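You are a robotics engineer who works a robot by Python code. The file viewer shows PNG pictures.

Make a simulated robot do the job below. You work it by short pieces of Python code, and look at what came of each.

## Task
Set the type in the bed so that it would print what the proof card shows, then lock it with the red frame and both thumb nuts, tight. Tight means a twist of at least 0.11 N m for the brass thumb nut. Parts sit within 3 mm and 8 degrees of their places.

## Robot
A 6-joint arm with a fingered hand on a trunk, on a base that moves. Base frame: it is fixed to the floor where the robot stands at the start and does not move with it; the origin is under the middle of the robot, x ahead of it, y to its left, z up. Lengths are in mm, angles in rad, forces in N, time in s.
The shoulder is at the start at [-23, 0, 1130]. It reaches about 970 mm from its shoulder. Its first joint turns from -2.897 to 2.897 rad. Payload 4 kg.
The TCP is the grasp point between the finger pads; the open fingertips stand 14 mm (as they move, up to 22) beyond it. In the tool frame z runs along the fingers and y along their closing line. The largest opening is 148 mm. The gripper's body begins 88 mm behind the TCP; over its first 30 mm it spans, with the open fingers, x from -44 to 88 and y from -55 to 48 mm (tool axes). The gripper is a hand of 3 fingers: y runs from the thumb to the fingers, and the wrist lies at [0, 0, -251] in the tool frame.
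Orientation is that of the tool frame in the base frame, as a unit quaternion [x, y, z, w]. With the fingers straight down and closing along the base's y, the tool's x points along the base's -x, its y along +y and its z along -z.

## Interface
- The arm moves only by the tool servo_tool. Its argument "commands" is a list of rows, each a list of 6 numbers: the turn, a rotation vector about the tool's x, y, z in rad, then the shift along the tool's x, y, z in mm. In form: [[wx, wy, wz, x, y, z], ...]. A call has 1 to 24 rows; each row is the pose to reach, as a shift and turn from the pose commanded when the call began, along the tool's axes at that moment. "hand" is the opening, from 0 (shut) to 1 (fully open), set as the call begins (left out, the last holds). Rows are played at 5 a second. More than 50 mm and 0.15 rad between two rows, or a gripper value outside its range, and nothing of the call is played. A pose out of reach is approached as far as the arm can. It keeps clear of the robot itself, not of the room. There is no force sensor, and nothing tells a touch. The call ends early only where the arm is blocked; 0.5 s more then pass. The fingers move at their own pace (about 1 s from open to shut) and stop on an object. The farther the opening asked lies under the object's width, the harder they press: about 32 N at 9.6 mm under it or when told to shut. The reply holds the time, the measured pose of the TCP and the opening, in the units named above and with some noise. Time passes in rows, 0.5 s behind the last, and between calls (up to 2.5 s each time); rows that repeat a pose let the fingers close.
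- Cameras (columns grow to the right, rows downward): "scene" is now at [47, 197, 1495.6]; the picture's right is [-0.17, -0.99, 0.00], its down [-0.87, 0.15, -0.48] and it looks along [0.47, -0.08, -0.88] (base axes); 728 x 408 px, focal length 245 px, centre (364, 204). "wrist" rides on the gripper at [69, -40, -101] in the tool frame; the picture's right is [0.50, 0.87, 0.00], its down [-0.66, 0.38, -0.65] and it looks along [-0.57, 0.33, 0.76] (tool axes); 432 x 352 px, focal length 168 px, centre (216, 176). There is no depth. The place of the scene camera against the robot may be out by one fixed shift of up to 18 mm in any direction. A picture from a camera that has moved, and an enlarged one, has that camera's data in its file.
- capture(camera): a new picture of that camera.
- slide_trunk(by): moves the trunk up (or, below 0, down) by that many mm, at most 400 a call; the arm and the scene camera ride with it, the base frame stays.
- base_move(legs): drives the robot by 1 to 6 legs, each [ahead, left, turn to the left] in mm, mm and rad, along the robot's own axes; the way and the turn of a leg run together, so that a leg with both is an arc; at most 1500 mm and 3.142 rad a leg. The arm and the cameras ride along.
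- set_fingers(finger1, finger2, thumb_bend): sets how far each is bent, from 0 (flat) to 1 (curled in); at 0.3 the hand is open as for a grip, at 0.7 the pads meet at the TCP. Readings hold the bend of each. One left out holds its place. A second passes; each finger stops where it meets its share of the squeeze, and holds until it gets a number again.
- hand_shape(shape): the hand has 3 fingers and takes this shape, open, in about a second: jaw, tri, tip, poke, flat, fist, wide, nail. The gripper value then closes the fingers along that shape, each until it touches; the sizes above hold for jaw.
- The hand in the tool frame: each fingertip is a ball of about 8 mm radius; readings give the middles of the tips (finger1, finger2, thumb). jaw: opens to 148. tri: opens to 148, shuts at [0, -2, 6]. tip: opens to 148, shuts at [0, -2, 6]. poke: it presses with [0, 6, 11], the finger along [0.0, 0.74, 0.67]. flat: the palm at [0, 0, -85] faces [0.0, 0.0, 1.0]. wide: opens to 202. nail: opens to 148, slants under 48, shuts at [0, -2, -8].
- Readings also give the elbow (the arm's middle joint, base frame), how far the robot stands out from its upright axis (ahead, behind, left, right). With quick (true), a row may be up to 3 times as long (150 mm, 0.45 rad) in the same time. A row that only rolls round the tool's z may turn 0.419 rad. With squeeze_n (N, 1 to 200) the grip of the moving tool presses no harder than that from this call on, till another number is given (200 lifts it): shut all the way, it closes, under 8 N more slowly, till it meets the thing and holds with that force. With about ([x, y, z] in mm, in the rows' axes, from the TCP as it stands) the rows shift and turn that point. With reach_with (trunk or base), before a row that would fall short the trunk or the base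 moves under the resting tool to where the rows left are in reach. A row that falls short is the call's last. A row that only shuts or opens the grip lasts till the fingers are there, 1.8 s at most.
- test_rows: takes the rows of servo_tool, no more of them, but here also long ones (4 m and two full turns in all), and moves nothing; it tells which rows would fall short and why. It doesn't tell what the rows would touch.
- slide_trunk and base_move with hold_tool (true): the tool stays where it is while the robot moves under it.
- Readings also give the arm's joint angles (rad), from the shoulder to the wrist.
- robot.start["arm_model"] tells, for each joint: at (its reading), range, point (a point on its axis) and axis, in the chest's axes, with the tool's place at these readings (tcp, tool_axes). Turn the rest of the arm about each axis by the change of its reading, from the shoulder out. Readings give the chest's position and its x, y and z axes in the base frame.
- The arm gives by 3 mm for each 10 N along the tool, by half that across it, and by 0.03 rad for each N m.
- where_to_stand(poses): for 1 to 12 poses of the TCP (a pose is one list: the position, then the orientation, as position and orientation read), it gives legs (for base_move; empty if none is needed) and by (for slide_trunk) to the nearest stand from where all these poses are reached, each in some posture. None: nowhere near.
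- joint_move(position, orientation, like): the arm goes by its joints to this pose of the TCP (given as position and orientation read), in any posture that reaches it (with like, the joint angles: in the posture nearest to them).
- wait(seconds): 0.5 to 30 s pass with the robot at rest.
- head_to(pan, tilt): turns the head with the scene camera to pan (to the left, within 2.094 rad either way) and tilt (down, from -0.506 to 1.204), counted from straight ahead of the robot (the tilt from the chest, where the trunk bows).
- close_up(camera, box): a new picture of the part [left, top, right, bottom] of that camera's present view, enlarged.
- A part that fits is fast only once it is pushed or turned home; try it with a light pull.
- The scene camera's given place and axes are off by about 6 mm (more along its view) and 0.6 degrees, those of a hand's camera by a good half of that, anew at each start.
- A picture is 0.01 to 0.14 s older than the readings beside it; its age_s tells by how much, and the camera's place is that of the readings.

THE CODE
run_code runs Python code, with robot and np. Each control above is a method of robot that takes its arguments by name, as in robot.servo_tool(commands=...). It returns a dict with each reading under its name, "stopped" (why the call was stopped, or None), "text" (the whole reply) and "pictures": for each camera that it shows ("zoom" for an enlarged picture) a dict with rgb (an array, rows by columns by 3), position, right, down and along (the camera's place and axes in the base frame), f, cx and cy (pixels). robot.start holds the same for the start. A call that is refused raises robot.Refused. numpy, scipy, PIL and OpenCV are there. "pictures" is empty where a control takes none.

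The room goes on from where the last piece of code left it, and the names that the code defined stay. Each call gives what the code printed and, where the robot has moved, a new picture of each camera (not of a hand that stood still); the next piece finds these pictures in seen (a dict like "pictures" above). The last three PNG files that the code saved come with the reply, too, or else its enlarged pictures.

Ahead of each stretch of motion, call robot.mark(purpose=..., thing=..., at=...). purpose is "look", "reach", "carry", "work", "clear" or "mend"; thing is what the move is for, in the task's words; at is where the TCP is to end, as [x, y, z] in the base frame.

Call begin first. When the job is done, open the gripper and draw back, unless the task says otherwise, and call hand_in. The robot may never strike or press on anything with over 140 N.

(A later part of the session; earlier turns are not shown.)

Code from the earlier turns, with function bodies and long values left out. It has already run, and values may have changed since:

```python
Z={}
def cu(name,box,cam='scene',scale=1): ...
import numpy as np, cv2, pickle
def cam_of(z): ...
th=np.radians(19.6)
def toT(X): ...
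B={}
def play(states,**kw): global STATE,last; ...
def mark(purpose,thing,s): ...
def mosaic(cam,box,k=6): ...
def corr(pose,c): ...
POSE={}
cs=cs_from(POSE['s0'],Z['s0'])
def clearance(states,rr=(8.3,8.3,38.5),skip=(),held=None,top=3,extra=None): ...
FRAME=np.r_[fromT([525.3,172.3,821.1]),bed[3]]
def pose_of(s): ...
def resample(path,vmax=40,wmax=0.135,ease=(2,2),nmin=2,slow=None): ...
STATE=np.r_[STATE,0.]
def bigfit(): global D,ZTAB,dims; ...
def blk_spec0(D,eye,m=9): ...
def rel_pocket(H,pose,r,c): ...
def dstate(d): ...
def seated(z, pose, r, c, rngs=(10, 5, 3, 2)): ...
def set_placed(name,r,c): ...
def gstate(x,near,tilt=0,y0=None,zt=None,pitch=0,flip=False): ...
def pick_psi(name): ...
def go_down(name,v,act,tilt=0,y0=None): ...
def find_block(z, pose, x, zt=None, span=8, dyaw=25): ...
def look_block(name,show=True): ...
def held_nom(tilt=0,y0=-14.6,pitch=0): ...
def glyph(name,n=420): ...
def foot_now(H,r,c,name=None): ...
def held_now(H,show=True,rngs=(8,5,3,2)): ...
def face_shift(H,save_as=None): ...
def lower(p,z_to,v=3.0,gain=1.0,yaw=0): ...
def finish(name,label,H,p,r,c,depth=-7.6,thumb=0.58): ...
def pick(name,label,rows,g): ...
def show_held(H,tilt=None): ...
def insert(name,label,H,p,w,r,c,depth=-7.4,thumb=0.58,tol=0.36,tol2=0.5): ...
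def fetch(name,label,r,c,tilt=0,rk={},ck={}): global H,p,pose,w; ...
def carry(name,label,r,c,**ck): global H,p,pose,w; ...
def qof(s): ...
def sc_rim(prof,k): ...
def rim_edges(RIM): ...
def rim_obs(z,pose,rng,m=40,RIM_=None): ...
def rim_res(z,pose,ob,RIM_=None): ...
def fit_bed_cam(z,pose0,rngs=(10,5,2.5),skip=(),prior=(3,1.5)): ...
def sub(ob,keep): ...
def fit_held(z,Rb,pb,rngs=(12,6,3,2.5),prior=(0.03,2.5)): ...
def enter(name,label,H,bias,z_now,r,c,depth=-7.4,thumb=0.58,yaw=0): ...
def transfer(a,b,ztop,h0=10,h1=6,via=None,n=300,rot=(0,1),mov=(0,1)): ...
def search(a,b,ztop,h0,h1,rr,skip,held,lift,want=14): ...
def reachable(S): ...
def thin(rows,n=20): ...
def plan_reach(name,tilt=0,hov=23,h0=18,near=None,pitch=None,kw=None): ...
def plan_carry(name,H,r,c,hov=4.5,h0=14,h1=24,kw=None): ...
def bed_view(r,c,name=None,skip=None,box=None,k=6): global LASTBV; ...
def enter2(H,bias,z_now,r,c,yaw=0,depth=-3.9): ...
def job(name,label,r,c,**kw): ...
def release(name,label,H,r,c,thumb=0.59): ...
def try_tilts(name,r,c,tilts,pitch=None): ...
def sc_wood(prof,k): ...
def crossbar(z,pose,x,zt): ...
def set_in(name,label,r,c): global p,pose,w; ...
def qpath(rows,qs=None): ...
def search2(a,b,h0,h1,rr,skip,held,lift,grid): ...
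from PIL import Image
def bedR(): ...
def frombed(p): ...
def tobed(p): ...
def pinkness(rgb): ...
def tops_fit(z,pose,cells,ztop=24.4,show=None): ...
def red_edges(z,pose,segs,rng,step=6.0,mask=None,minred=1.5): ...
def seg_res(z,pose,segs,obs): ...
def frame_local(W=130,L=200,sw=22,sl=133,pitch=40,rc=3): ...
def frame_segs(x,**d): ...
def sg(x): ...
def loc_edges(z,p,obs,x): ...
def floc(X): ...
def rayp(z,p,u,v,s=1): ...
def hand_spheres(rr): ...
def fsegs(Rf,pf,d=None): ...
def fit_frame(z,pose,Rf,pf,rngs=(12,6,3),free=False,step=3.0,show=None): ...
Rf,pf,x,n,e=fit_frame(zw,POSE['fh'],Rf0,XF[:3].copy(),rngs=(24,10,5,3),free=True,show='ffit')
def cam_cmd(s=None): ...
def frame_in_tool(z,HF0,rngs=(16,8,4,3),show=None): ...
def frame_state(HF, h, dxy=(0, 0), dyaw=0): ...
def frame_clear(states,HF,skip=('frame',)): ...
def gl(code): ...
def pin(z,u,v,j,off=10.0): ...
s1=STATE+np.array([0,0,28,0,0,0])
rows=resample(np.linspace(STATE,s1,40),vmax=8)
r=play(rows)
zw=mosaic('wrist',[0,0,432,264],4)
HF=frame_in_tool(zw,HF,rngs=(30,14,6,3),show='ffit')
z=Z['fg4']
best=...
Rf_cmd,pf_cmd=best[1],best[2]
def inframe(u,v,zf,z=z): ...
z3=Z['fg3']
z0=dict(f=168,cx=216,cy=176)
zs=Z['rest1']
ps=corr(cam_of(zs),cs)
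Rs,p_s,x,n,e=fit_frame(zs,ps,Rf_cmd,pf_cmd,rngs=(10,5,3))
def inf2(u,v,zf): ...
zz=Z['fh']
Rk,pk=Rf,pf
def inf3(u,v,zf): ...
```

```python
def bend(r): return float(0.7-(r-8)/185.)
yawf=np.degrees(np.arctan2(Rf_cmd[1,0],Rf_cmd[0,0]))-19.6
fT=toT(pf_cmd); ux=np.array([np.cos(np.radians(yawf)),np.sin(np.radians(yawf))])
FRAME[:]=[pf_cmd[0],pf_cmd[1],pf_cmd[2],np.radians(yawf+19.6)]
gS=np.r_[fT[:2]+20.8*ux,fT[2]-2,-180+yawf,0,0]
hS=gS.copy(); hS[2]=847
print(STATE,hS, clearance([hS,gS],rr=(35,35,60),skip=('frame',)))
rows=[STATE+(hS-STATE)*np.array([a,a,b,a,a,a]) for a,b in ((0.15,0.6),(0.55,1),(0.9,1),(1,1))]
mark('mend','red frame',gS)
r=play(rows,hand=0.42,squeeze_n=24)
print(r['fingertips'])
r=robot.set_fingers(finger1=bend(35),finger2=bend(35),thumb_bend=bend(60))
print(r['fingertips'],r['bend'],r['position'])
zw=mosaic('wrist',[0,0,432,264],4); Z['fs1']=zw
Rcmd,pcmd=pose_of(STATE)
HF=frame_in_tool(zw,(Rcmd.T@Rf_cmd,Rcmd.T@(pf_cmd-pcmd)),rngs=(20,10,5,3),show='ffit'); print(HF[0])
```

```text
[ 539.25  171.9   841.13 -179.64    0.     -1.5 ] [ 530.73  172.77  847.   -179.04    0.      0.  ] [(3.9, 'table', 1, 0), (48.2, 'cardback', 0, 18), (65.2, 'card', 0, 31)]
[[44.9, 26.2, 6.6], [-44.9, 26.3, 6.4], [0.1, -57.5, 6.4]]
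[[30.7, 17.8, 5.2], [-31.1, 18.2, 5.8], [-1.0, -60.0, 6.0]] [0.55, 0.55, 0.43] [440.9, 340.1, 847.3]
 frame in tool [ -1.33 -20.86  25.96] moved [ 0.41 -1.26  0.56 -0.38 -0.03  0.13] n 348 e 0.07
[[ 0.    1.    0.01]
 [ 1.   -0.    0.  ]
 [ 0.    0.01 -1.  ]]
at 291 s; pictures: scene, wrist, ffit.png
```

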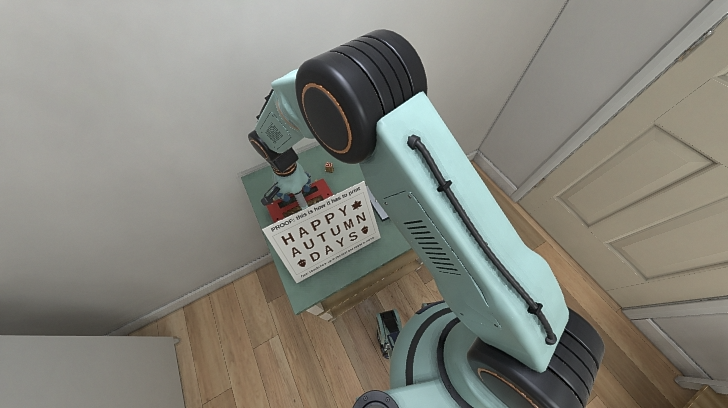

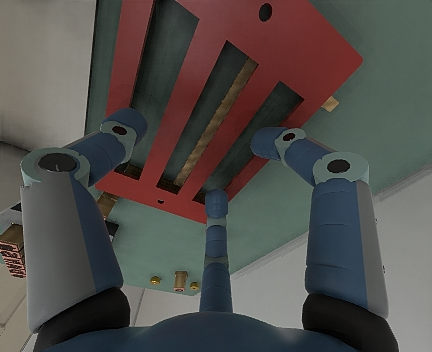

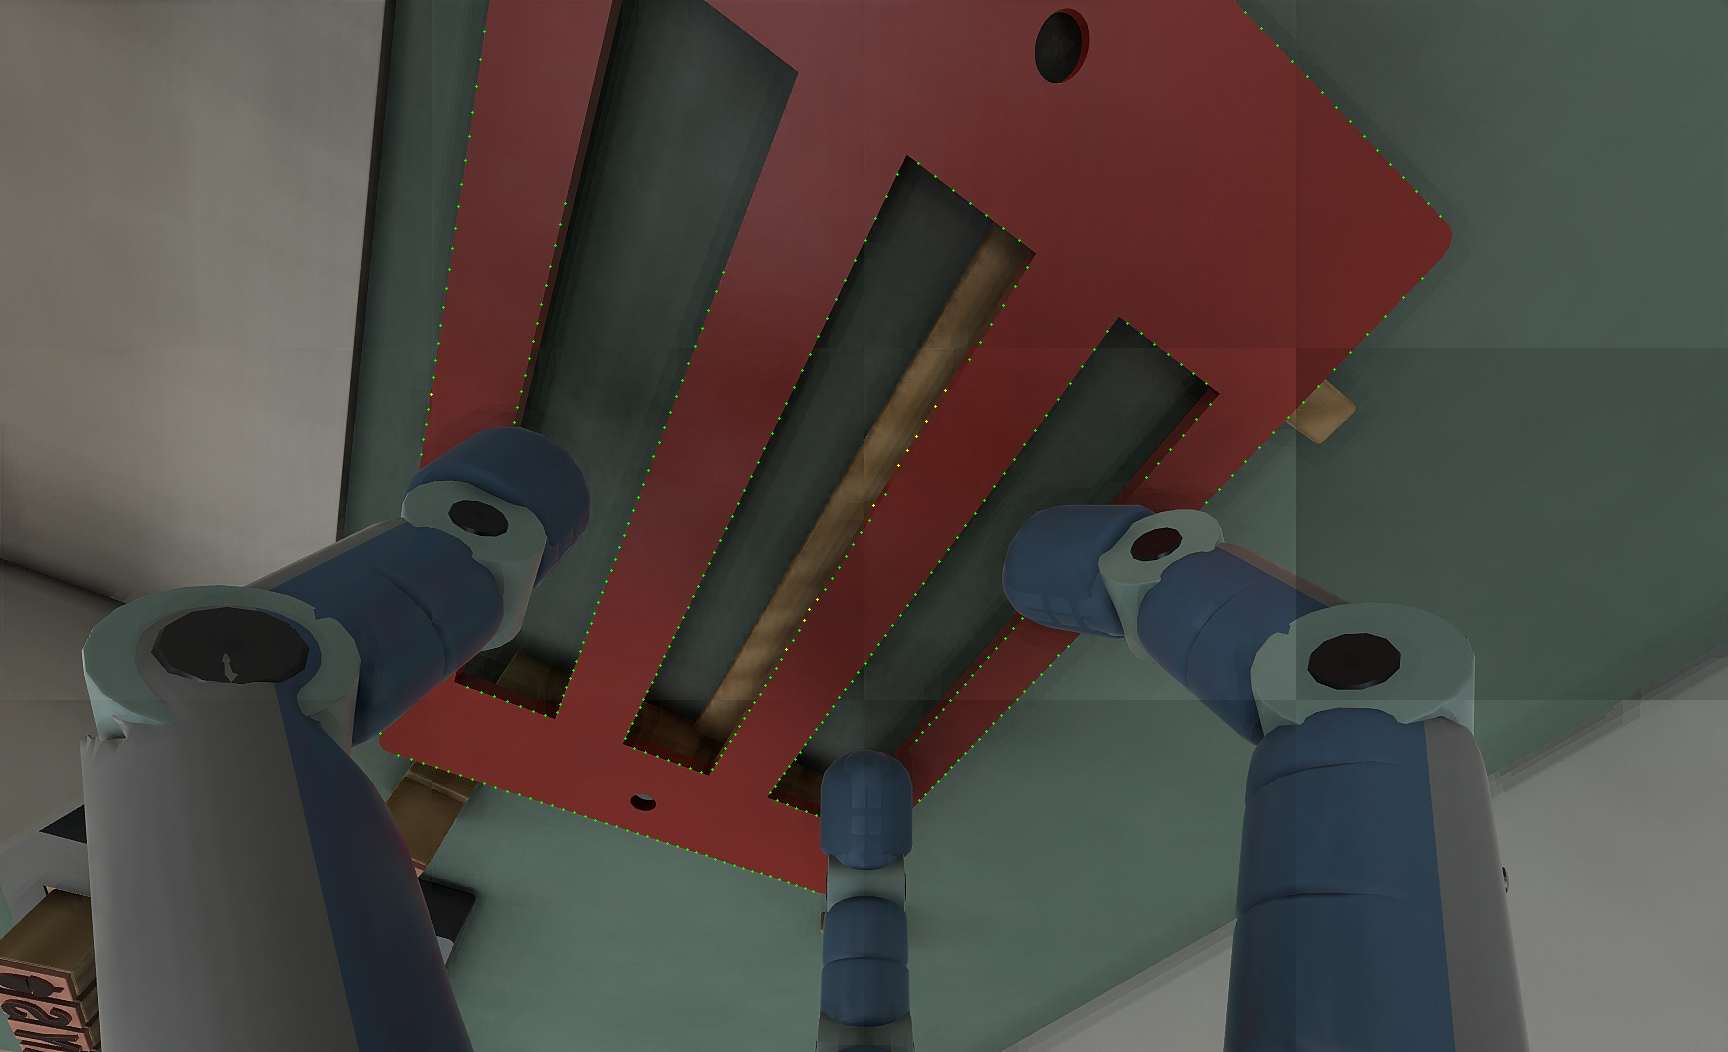

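```python
Rcmd,pcmd=pose_of(STATE)
pf_cmd=Rcmd@HF[1]+pcmd; Rf_cmd=Rcmd@HF[0]
yawf=np.degrees(np.arctan2(Rf_cmd[1,0],Rf_cmd[0,0]))-19.6
fT=toT(pf_cmd); ux=np.array([np.cos(np.radians(yawf)),np.sin(np.radians(yawf))])
gS=np.r_[fT[:2]+20.5*ux,fT[2]-2.3,-180+yawf,0,0]
P=np.linspace(STATE,gS,60)
u=np.minimum(1,np.linspace(0,3,60))
for i in (0,1,3): P[:,i]=STATE[i]+u*(gS[i]-STATE[i])
rows=resample(P,vmax=8)
mark('mend','red frame',gS)
r=play(rows); print(len(rows),r['fingertips'],r['position'],pose_of(STATE)[1])
zw=mosaic('wrist',[0,0,432,264],4)
Rcmd,pcmd=pose_of(STATE)
HF=frame_in_tool(zw,(Rcmd.T@Rf_cmd,Rcmd.T@(pf_cmd-pcmd)),rngs=(20,10,5,3))
if HF[1][2]<0:
    r=robot.set_fingers(thumb_bend=bend(40))
    print(r['fingertips'],r['bend'],r['position'])
    zw=mosaic('wrist',[0,0,432,264],4); Z['fs2']=zw
    HF=frame_in_tool(zw,(HF[0],HF[1]+np.array([0,7,0])),rngs=(36,20,10,5,3),show='ffit'); print(HF[0])
```

```text
6 [[30.7, 17.8, 5.2], [-31.1, 18.2, 5.8], [-1.0, -60.0, 6.0]] [442.6, 337.8, 818.4] [442.14 339.47 818.74]
 frame in tool [  0.89 -20.61  -2.19] moved [-0.42  0.79 -0.11  0.04 -0.02  0.14] n 352 e 0.07
[[31.3, 19.3, 6.5], [-30.6, 19.2, 6.1], [0.3, -35.9, 6.2]] [0.54, 0.55, 0.55] [442.6, 337.9, 818.1]
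 frame in tool [  0.94  -9.69 -12.77] moved [ 3.65  1.43 10.58 -3.07  8.12 -0.14] n 325 e 0.07
[[ 0.    1.    0.01]
 [ 0.99 -0.    0.15]
 [ 0.15  0.   -0.99]]
at 294 s; pictures: scene, wrist, ffit.png
```

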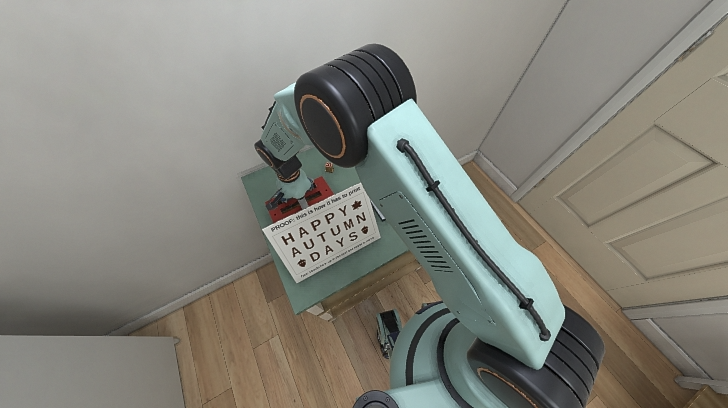

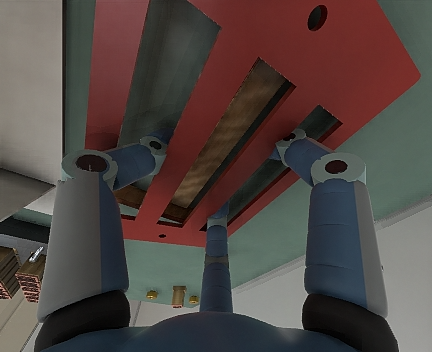

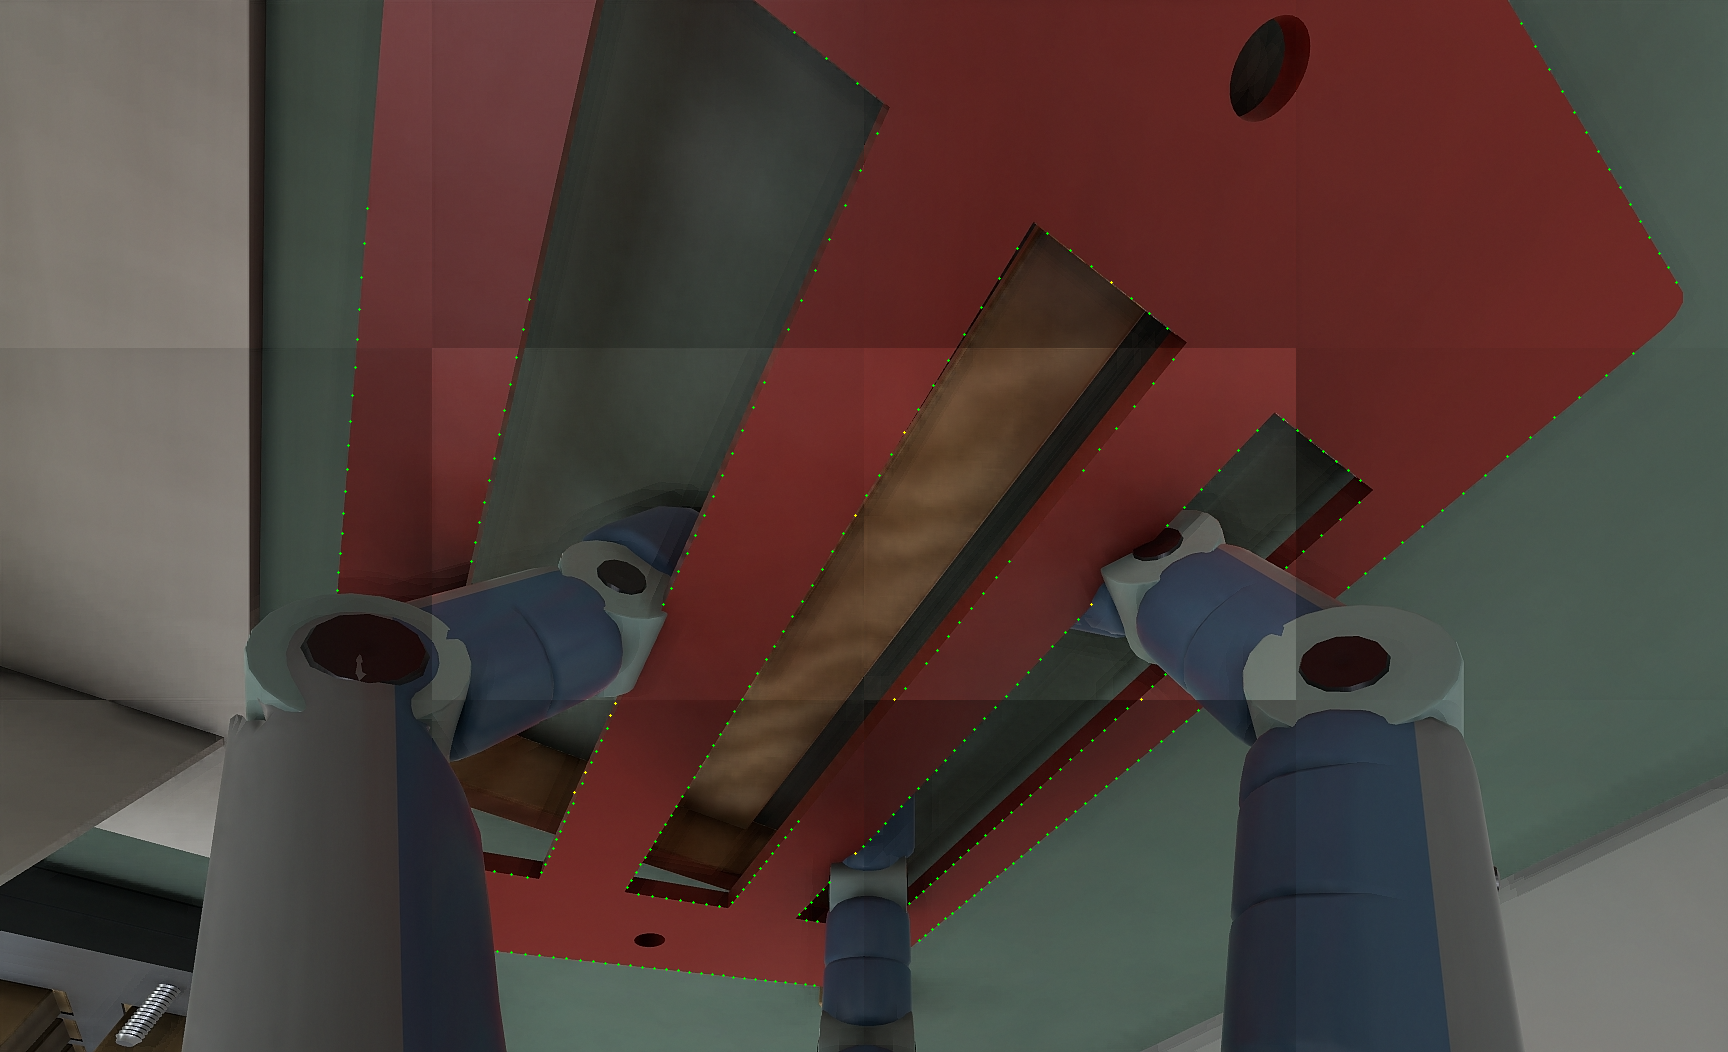

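```python
zw=mosaic('wrist',[0,0,432,264],4)
HFt=frame_in_tool(zw,HF,rngs=(10,5,3))
mark('mend','red frame',STATE)
r=play([STATE],squeeze_n=8)
r=robot.set_fingers(thumb_bend=bend(57))
print(r['fingertips'],r['bend'],r['position'])
zw=mosaic('wrist',[0,0,432,264],4); Z['fs3']=zw
HF=frame_in_tool(zw,(np.array([[0,1,0],[1,0,0],[0,0,-1.]]),np.array([0.9,-18,-2.2])),rngs=(36,20,10,5,3),show='ffit'); print(HF[0])
```

```text
frame in tool [  0.94  -9.69 -12.77] moved [-0.  0. -0. -0. -0.  0.] n 320 e 0.07
[[33.4, 16.0, 4.1], [-29.8, 15.9, 4.6], [0.2, -59.9, 5.7]] [0.55, 0.56, 0.44] [442.8, 338.0, 818.6]
 frame in tool [  1.26 -19.66  -2.02] moved [-1.68 -0.25 -0.18 -0.32 -0.05  0.52] n 351 e 0.07
[[ 0.01  1.    0.01]
 [ 1.   -0.01  0.  ]
 [ 0.    0.01 -1.  ]]
at 296 s; pictures: scene, wrist, ffit.png
```

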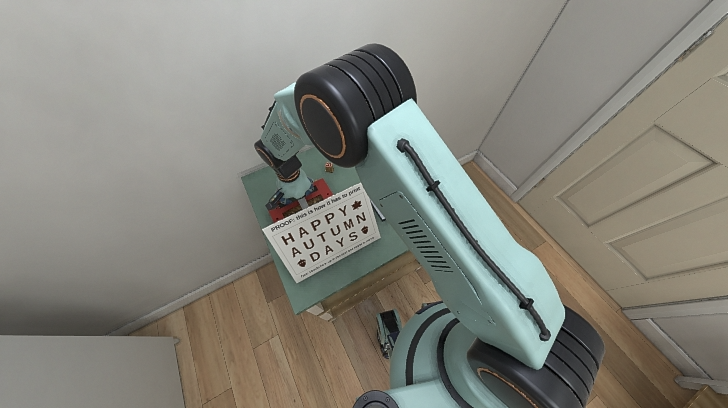

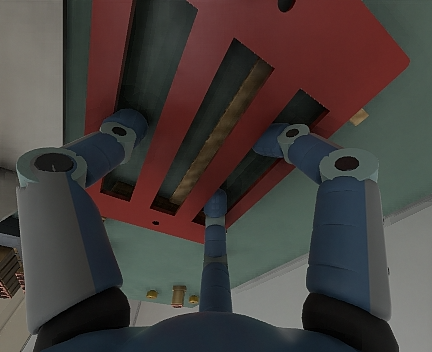

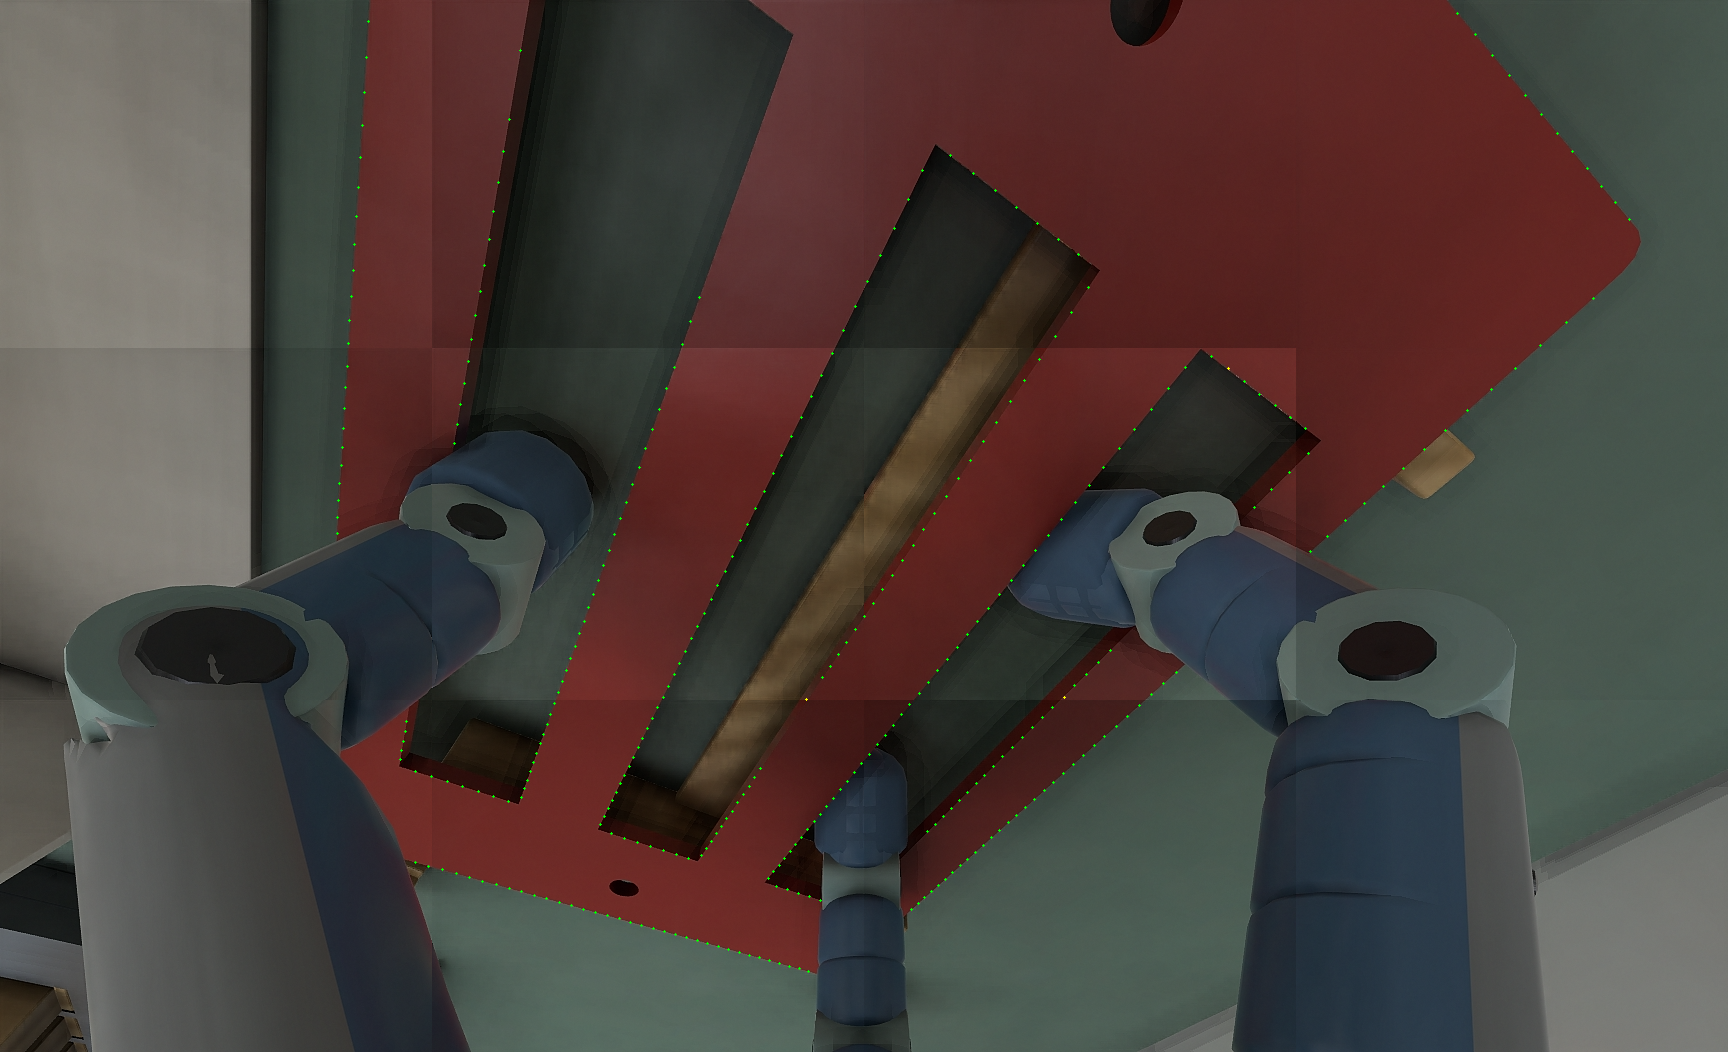

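```python
print('thumb 60',pin(Z['fs1'],478,518,2,9),'f1 35.7',pin(Z['fs1'],1156,543,0,9),'thumb 35.9',pin(Z['fs2'],621,577,2,9))
r=robot.set_fingers(thumb_bend=bend(49))
print(r['fingertips'],r['bend'],r['position'])
zw=mosaic('wrist',[0,0,432,264],4); Z['fs4']=zw
HF=frame_in_tool(zw,(HF[0],HF[1]+np.array([0,3,0])),rngs=(36,20,10,5,3),show='ffit'); print(HF[0])
```

```text
thumb 60 [ 62.1 -16.7] f1 35.7 [ 50.2 -10.7] thumb 35.9 [ 44.2 -15.6]
[[34.0, 17.6, 4.0], [-29.0, 17.2, 5.2], [-0.4, -49.3, 6.3]] [0.54, 0.56, 0.47] [442.3, 337.8, 818.0]
 frame in tool [  1.45 -17.14  -2.58] moved [-0.52  0.01  0.57  0.01  0.02  0.31] n 347 e 0.07
[[ 0.01  1.    0.01]
 [ 1.   -0.01  0.  ]
 [ 0.    0.01 -1.  ]]
at 297 s; pictures: scene, wrist, ffit.png
```

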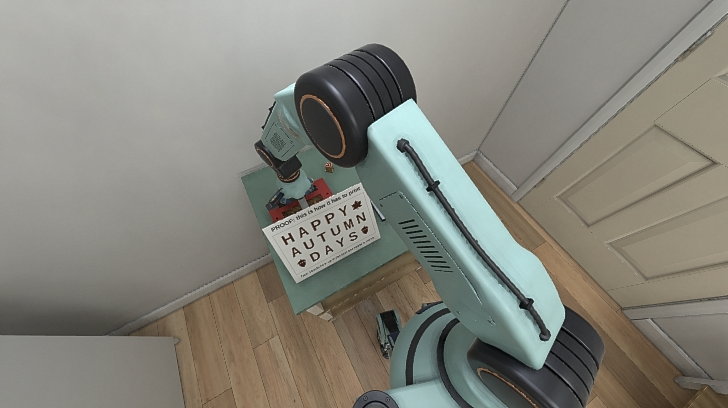

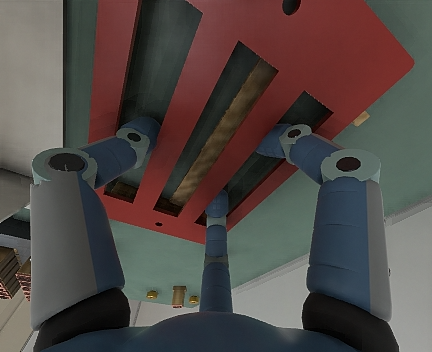

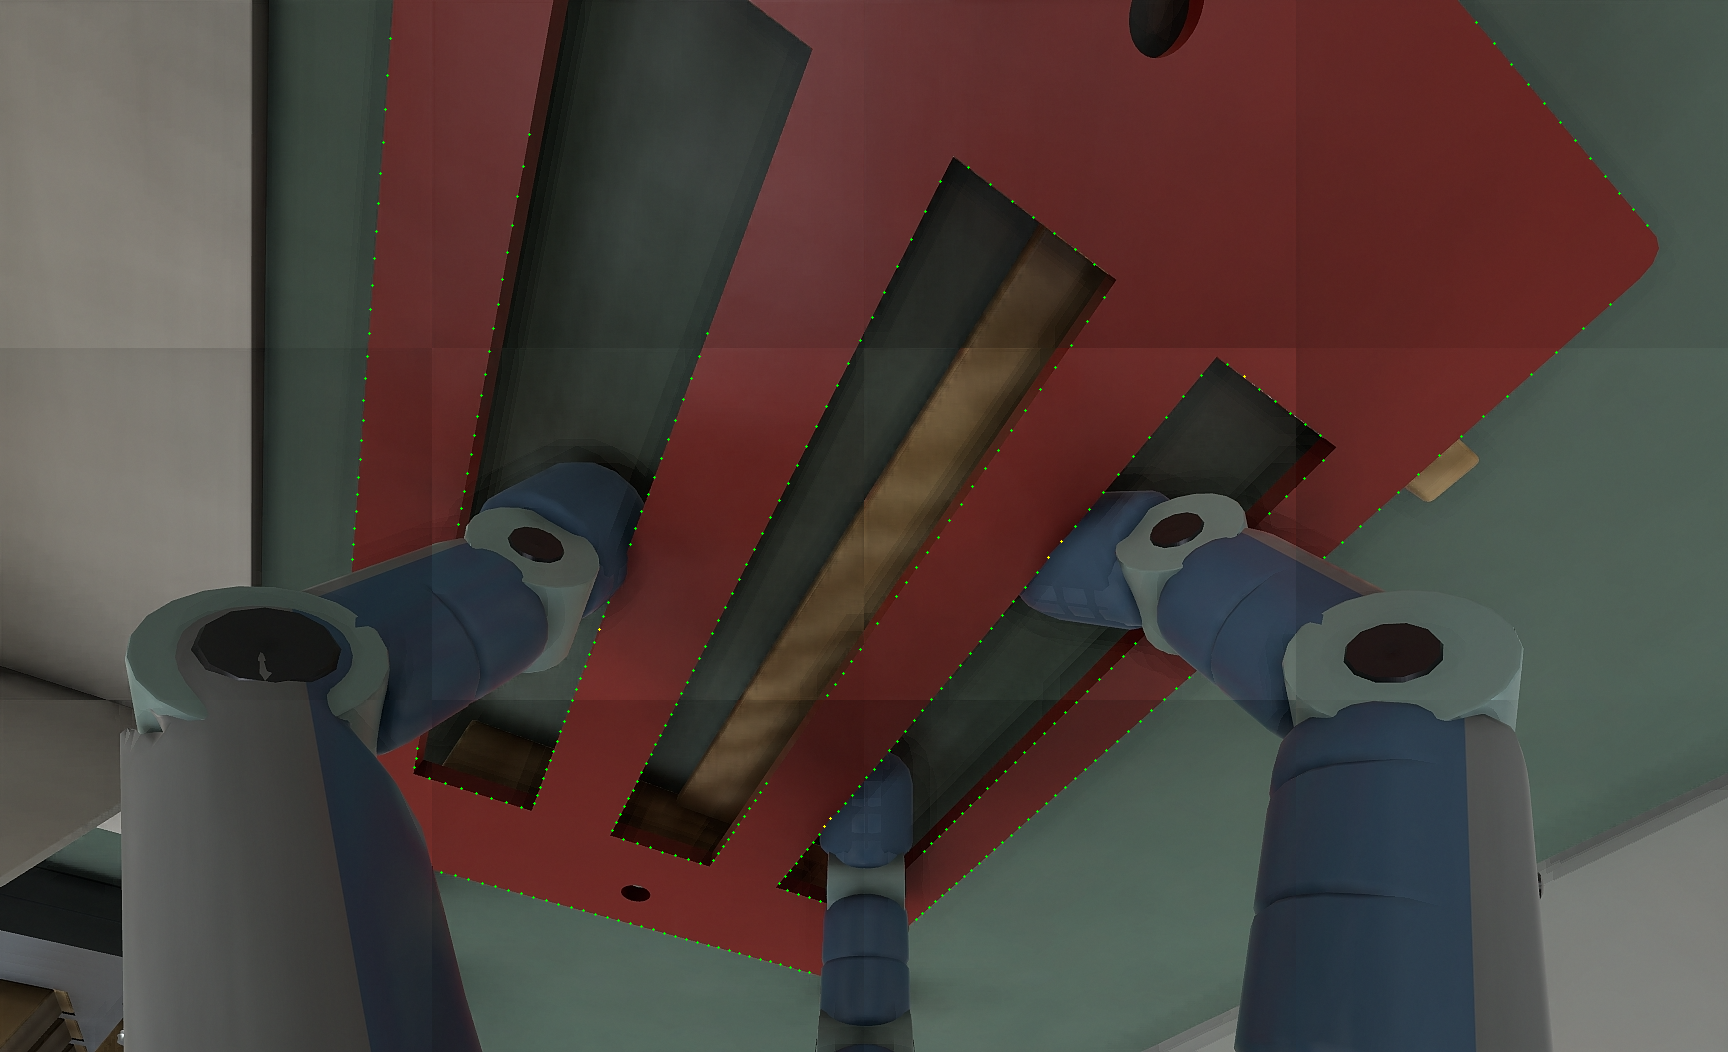

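```python
s1=STATE+np.array([0,0,15,0,0,0])
mark('carry','red frame',frame_state(HF,35))
rows=resample(np.linspace(STATE,s1,40),vmax=6)
r=play(rows); print(len(rows),r['fingertips'],r['position'],pose_of(STATE)[1])
zw=mosaic('wrist',[0,0,432,264],4); Z['fs5']=zw
HF0=HF
HF=frame_in_tool(zw,HF,rngs=(30,14,6,3),show='ffit'); print(HF[0])
zs=cu('fs5s',[262,165,338,222],'scene',1)
```

```text
5 [[33.5, 18.3, 2.6], [-30.3, 18.2, 4.6], [0.0, -49.3, 5.6]] [442.2, 337.8, 833.3] [442.14 339.47 833.74]
 frame in tool [  1.56 -16.44  -2.87] moved [0.61 0.35 0.28 0.54 0.27 0.28] n 337 e 0.07
[[ 0.02  1.   -0.01]
 [ 1.   -0.02  0.  ]
 [ 0.   -0.01 -1.  ]]
fs5s 7.16 times; it has an f, cx and cy of its own 1756.7 822.1 279.2
at 298 s; pictures: scene, wrist, ffit.png, fs5s.png
```

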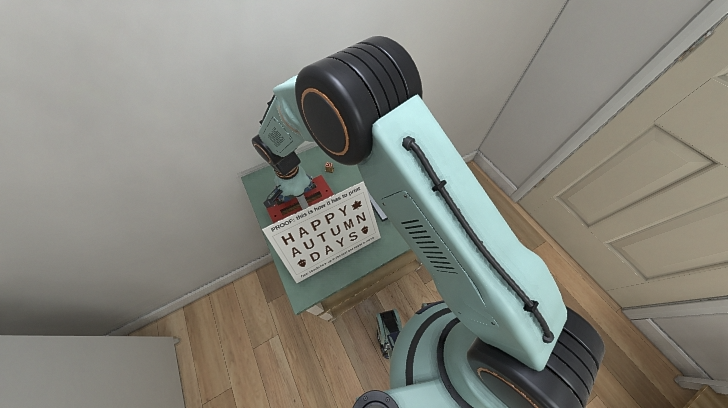

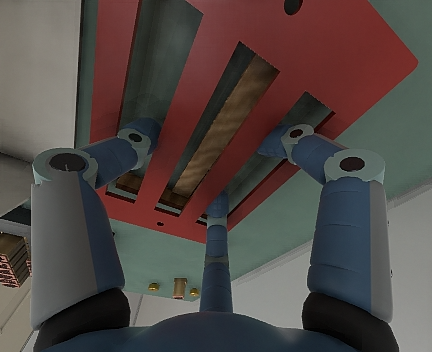

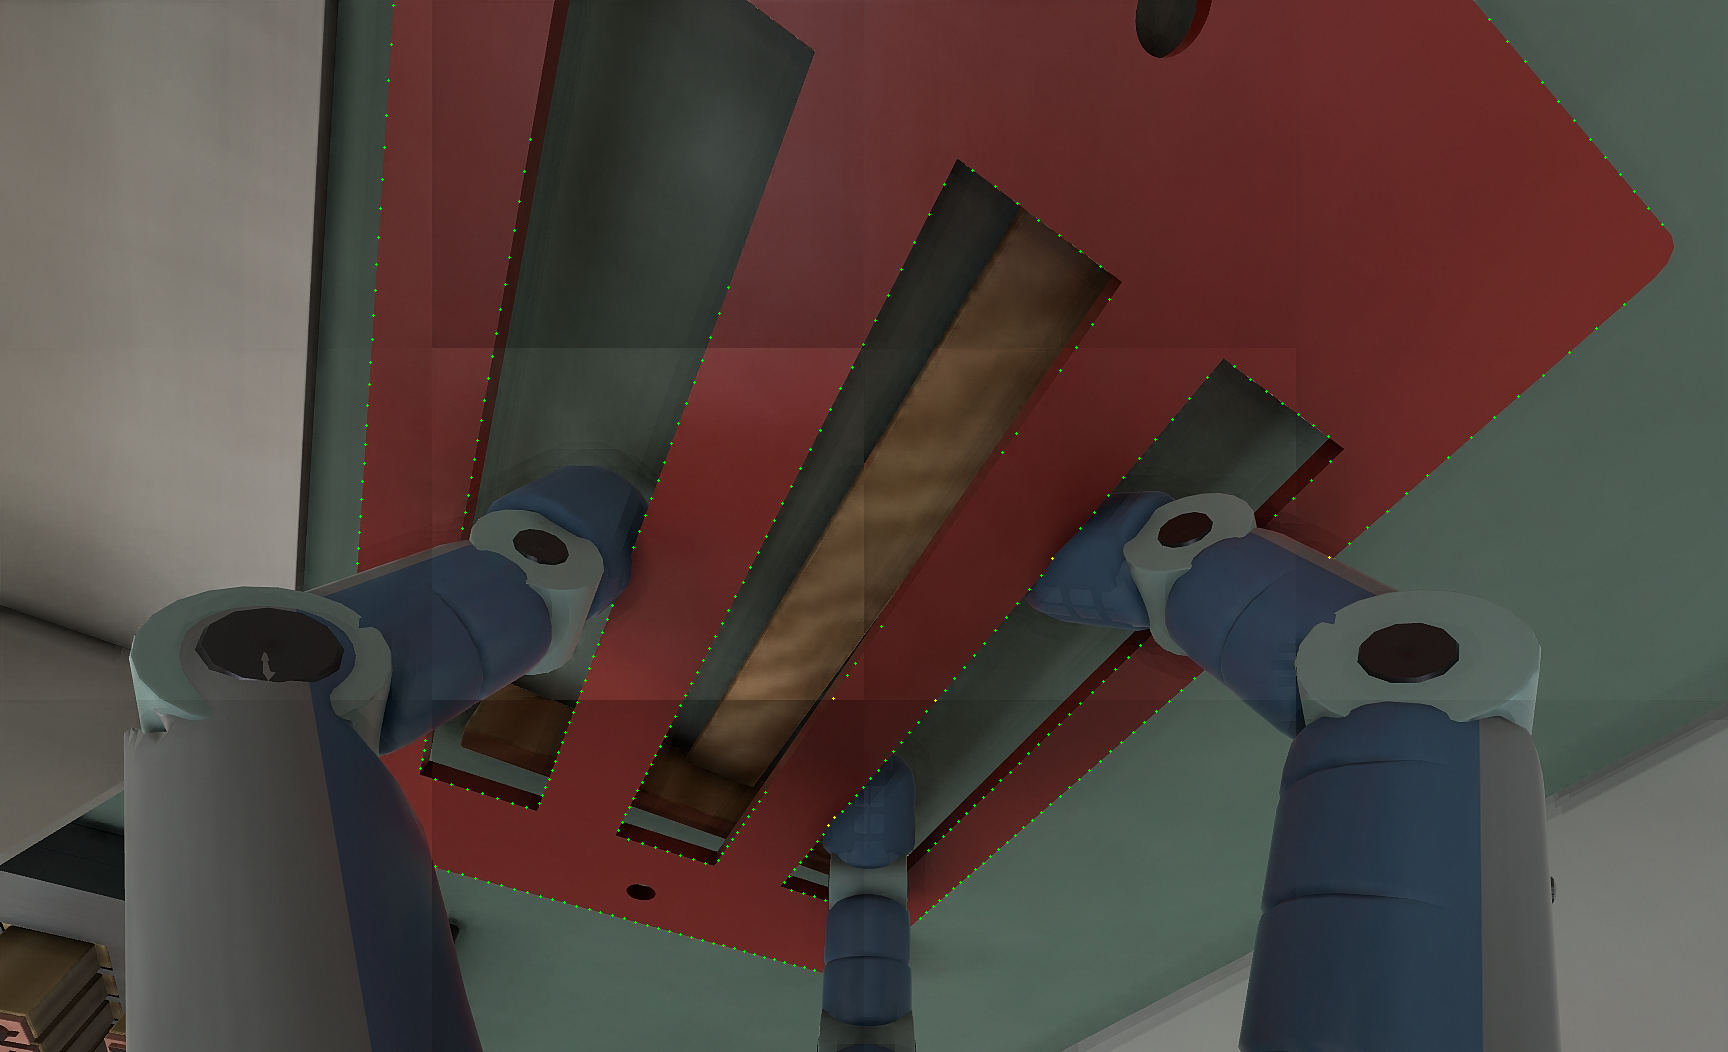

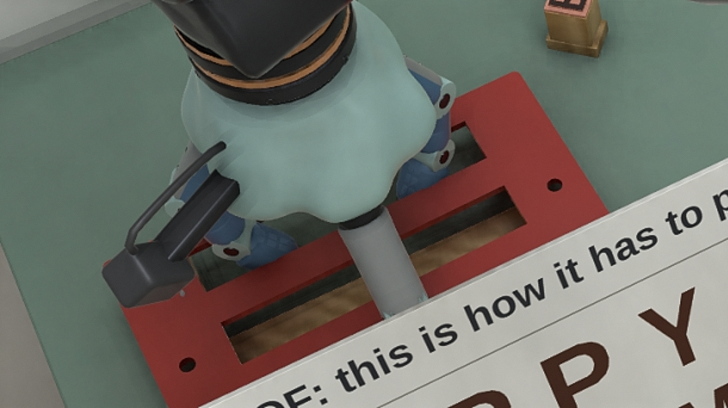

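```python
sB=frame_state(HF,43); print(sB)
for via in [(30,-60,0),(40,-90,0),(50,-60,0)]:
    P=transfer(STATE,sB,876,h0=10,h1=3,via=via)
    fc=frame_clear(P[::4],HF,skip=('frame',)+tuple(k for k in B if k not in ('E','R','O','L')))
    print(via,len(resample(P,vmax=26)),fc,frame_clear(P[::4],HF)[:1],clearance(P[::4],rr=(37,36,49),skip=('frame',),top=3))
```

```text
[ 429.07 -122.64  864.82 -181.64   -0.3    -0.13]
(30, -60, 0) 16 [(26.2, 'cardback', 38), (27.3, 'stud-1', 80), (27.3, 'stud1', 80), (28.6, 'E', 0), (28.6, 'card', 63)] [(18.2, 'A1', 80)] [(4.9, 'Y2', 80, 0), (5.0, 'A1', 80, 14), (5.3, 'A3', 80, 7)]
(40, -90, 0) 17 [(27.3, 'stud-1', 80), (27.3, 'stud1', 80), (28.6, 'E', 0), (31.5, 'card', 77), (31.6, 'table', 0)] [(18.2, 'A1', 80)] [(4.9, 'Y2', 80, 0), (5.0, 'A1', 80, 14), (5.3, 'A3', 80, 7)]
(50, -60, 0) 17 [(27.3, 'stud-1', 80), (27.3, 'stud1', 80), (28.6, 'E', 0), (30.4, 'card', 68), (31.6, 'table', 0)] [(18.2, 'A1', 80)] [(4.9, 'Y2', 80, 0), (5.0, 'A1', 80, 14), (5.3, 'A3', 80, 7)]
at 298 s; pictures: none, as the robot has not moved
```

```python
P=transfer(STATE,sB,876,h0=10,h1=3,via=(30,-60,0))
rows=resample(P,vmax=26,ease=(3,3))
mark('carry','red frame',frame_state(HF,37))
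r=play(rows); print(len(rows),r['fingertips'],r['position'],pose_of(STATE)[1])
zw=mosaic('wrist',[0,0,432,264],4); Z['fb1']=zw
HF=frame_in_tool(zw,HF,rngs=(30,14,6,3),show='ffit'); print(HF[0])
zs=cu('fb1s',[362,158,442,226],'scene',2)
```

```text
17 [[33.5, 18.3, 2.6], [-30.3, 18.2, 4.6], [0.0, -49.3, 5.6]] [445.2, 27.2, 864.8] [445.34  28.4  864.82]
 frame in tool [  1.53 -16.3   -2.97] moved [ 0.15  0.02  0.1   0.16 -0.19 -0.04] n 364 e 0.10
[[ 0.02  1.   -0.01]
 [ 1.   -0.02 -0.  ]
 [-0.   -0.01 -1.  ]]
fb1s 6.00 times; it has an f, cx and cy of its own 1472.5 136.0 276.0
at 302 s; pictures: scene, wrist, ffit.png, fb1s.png
```

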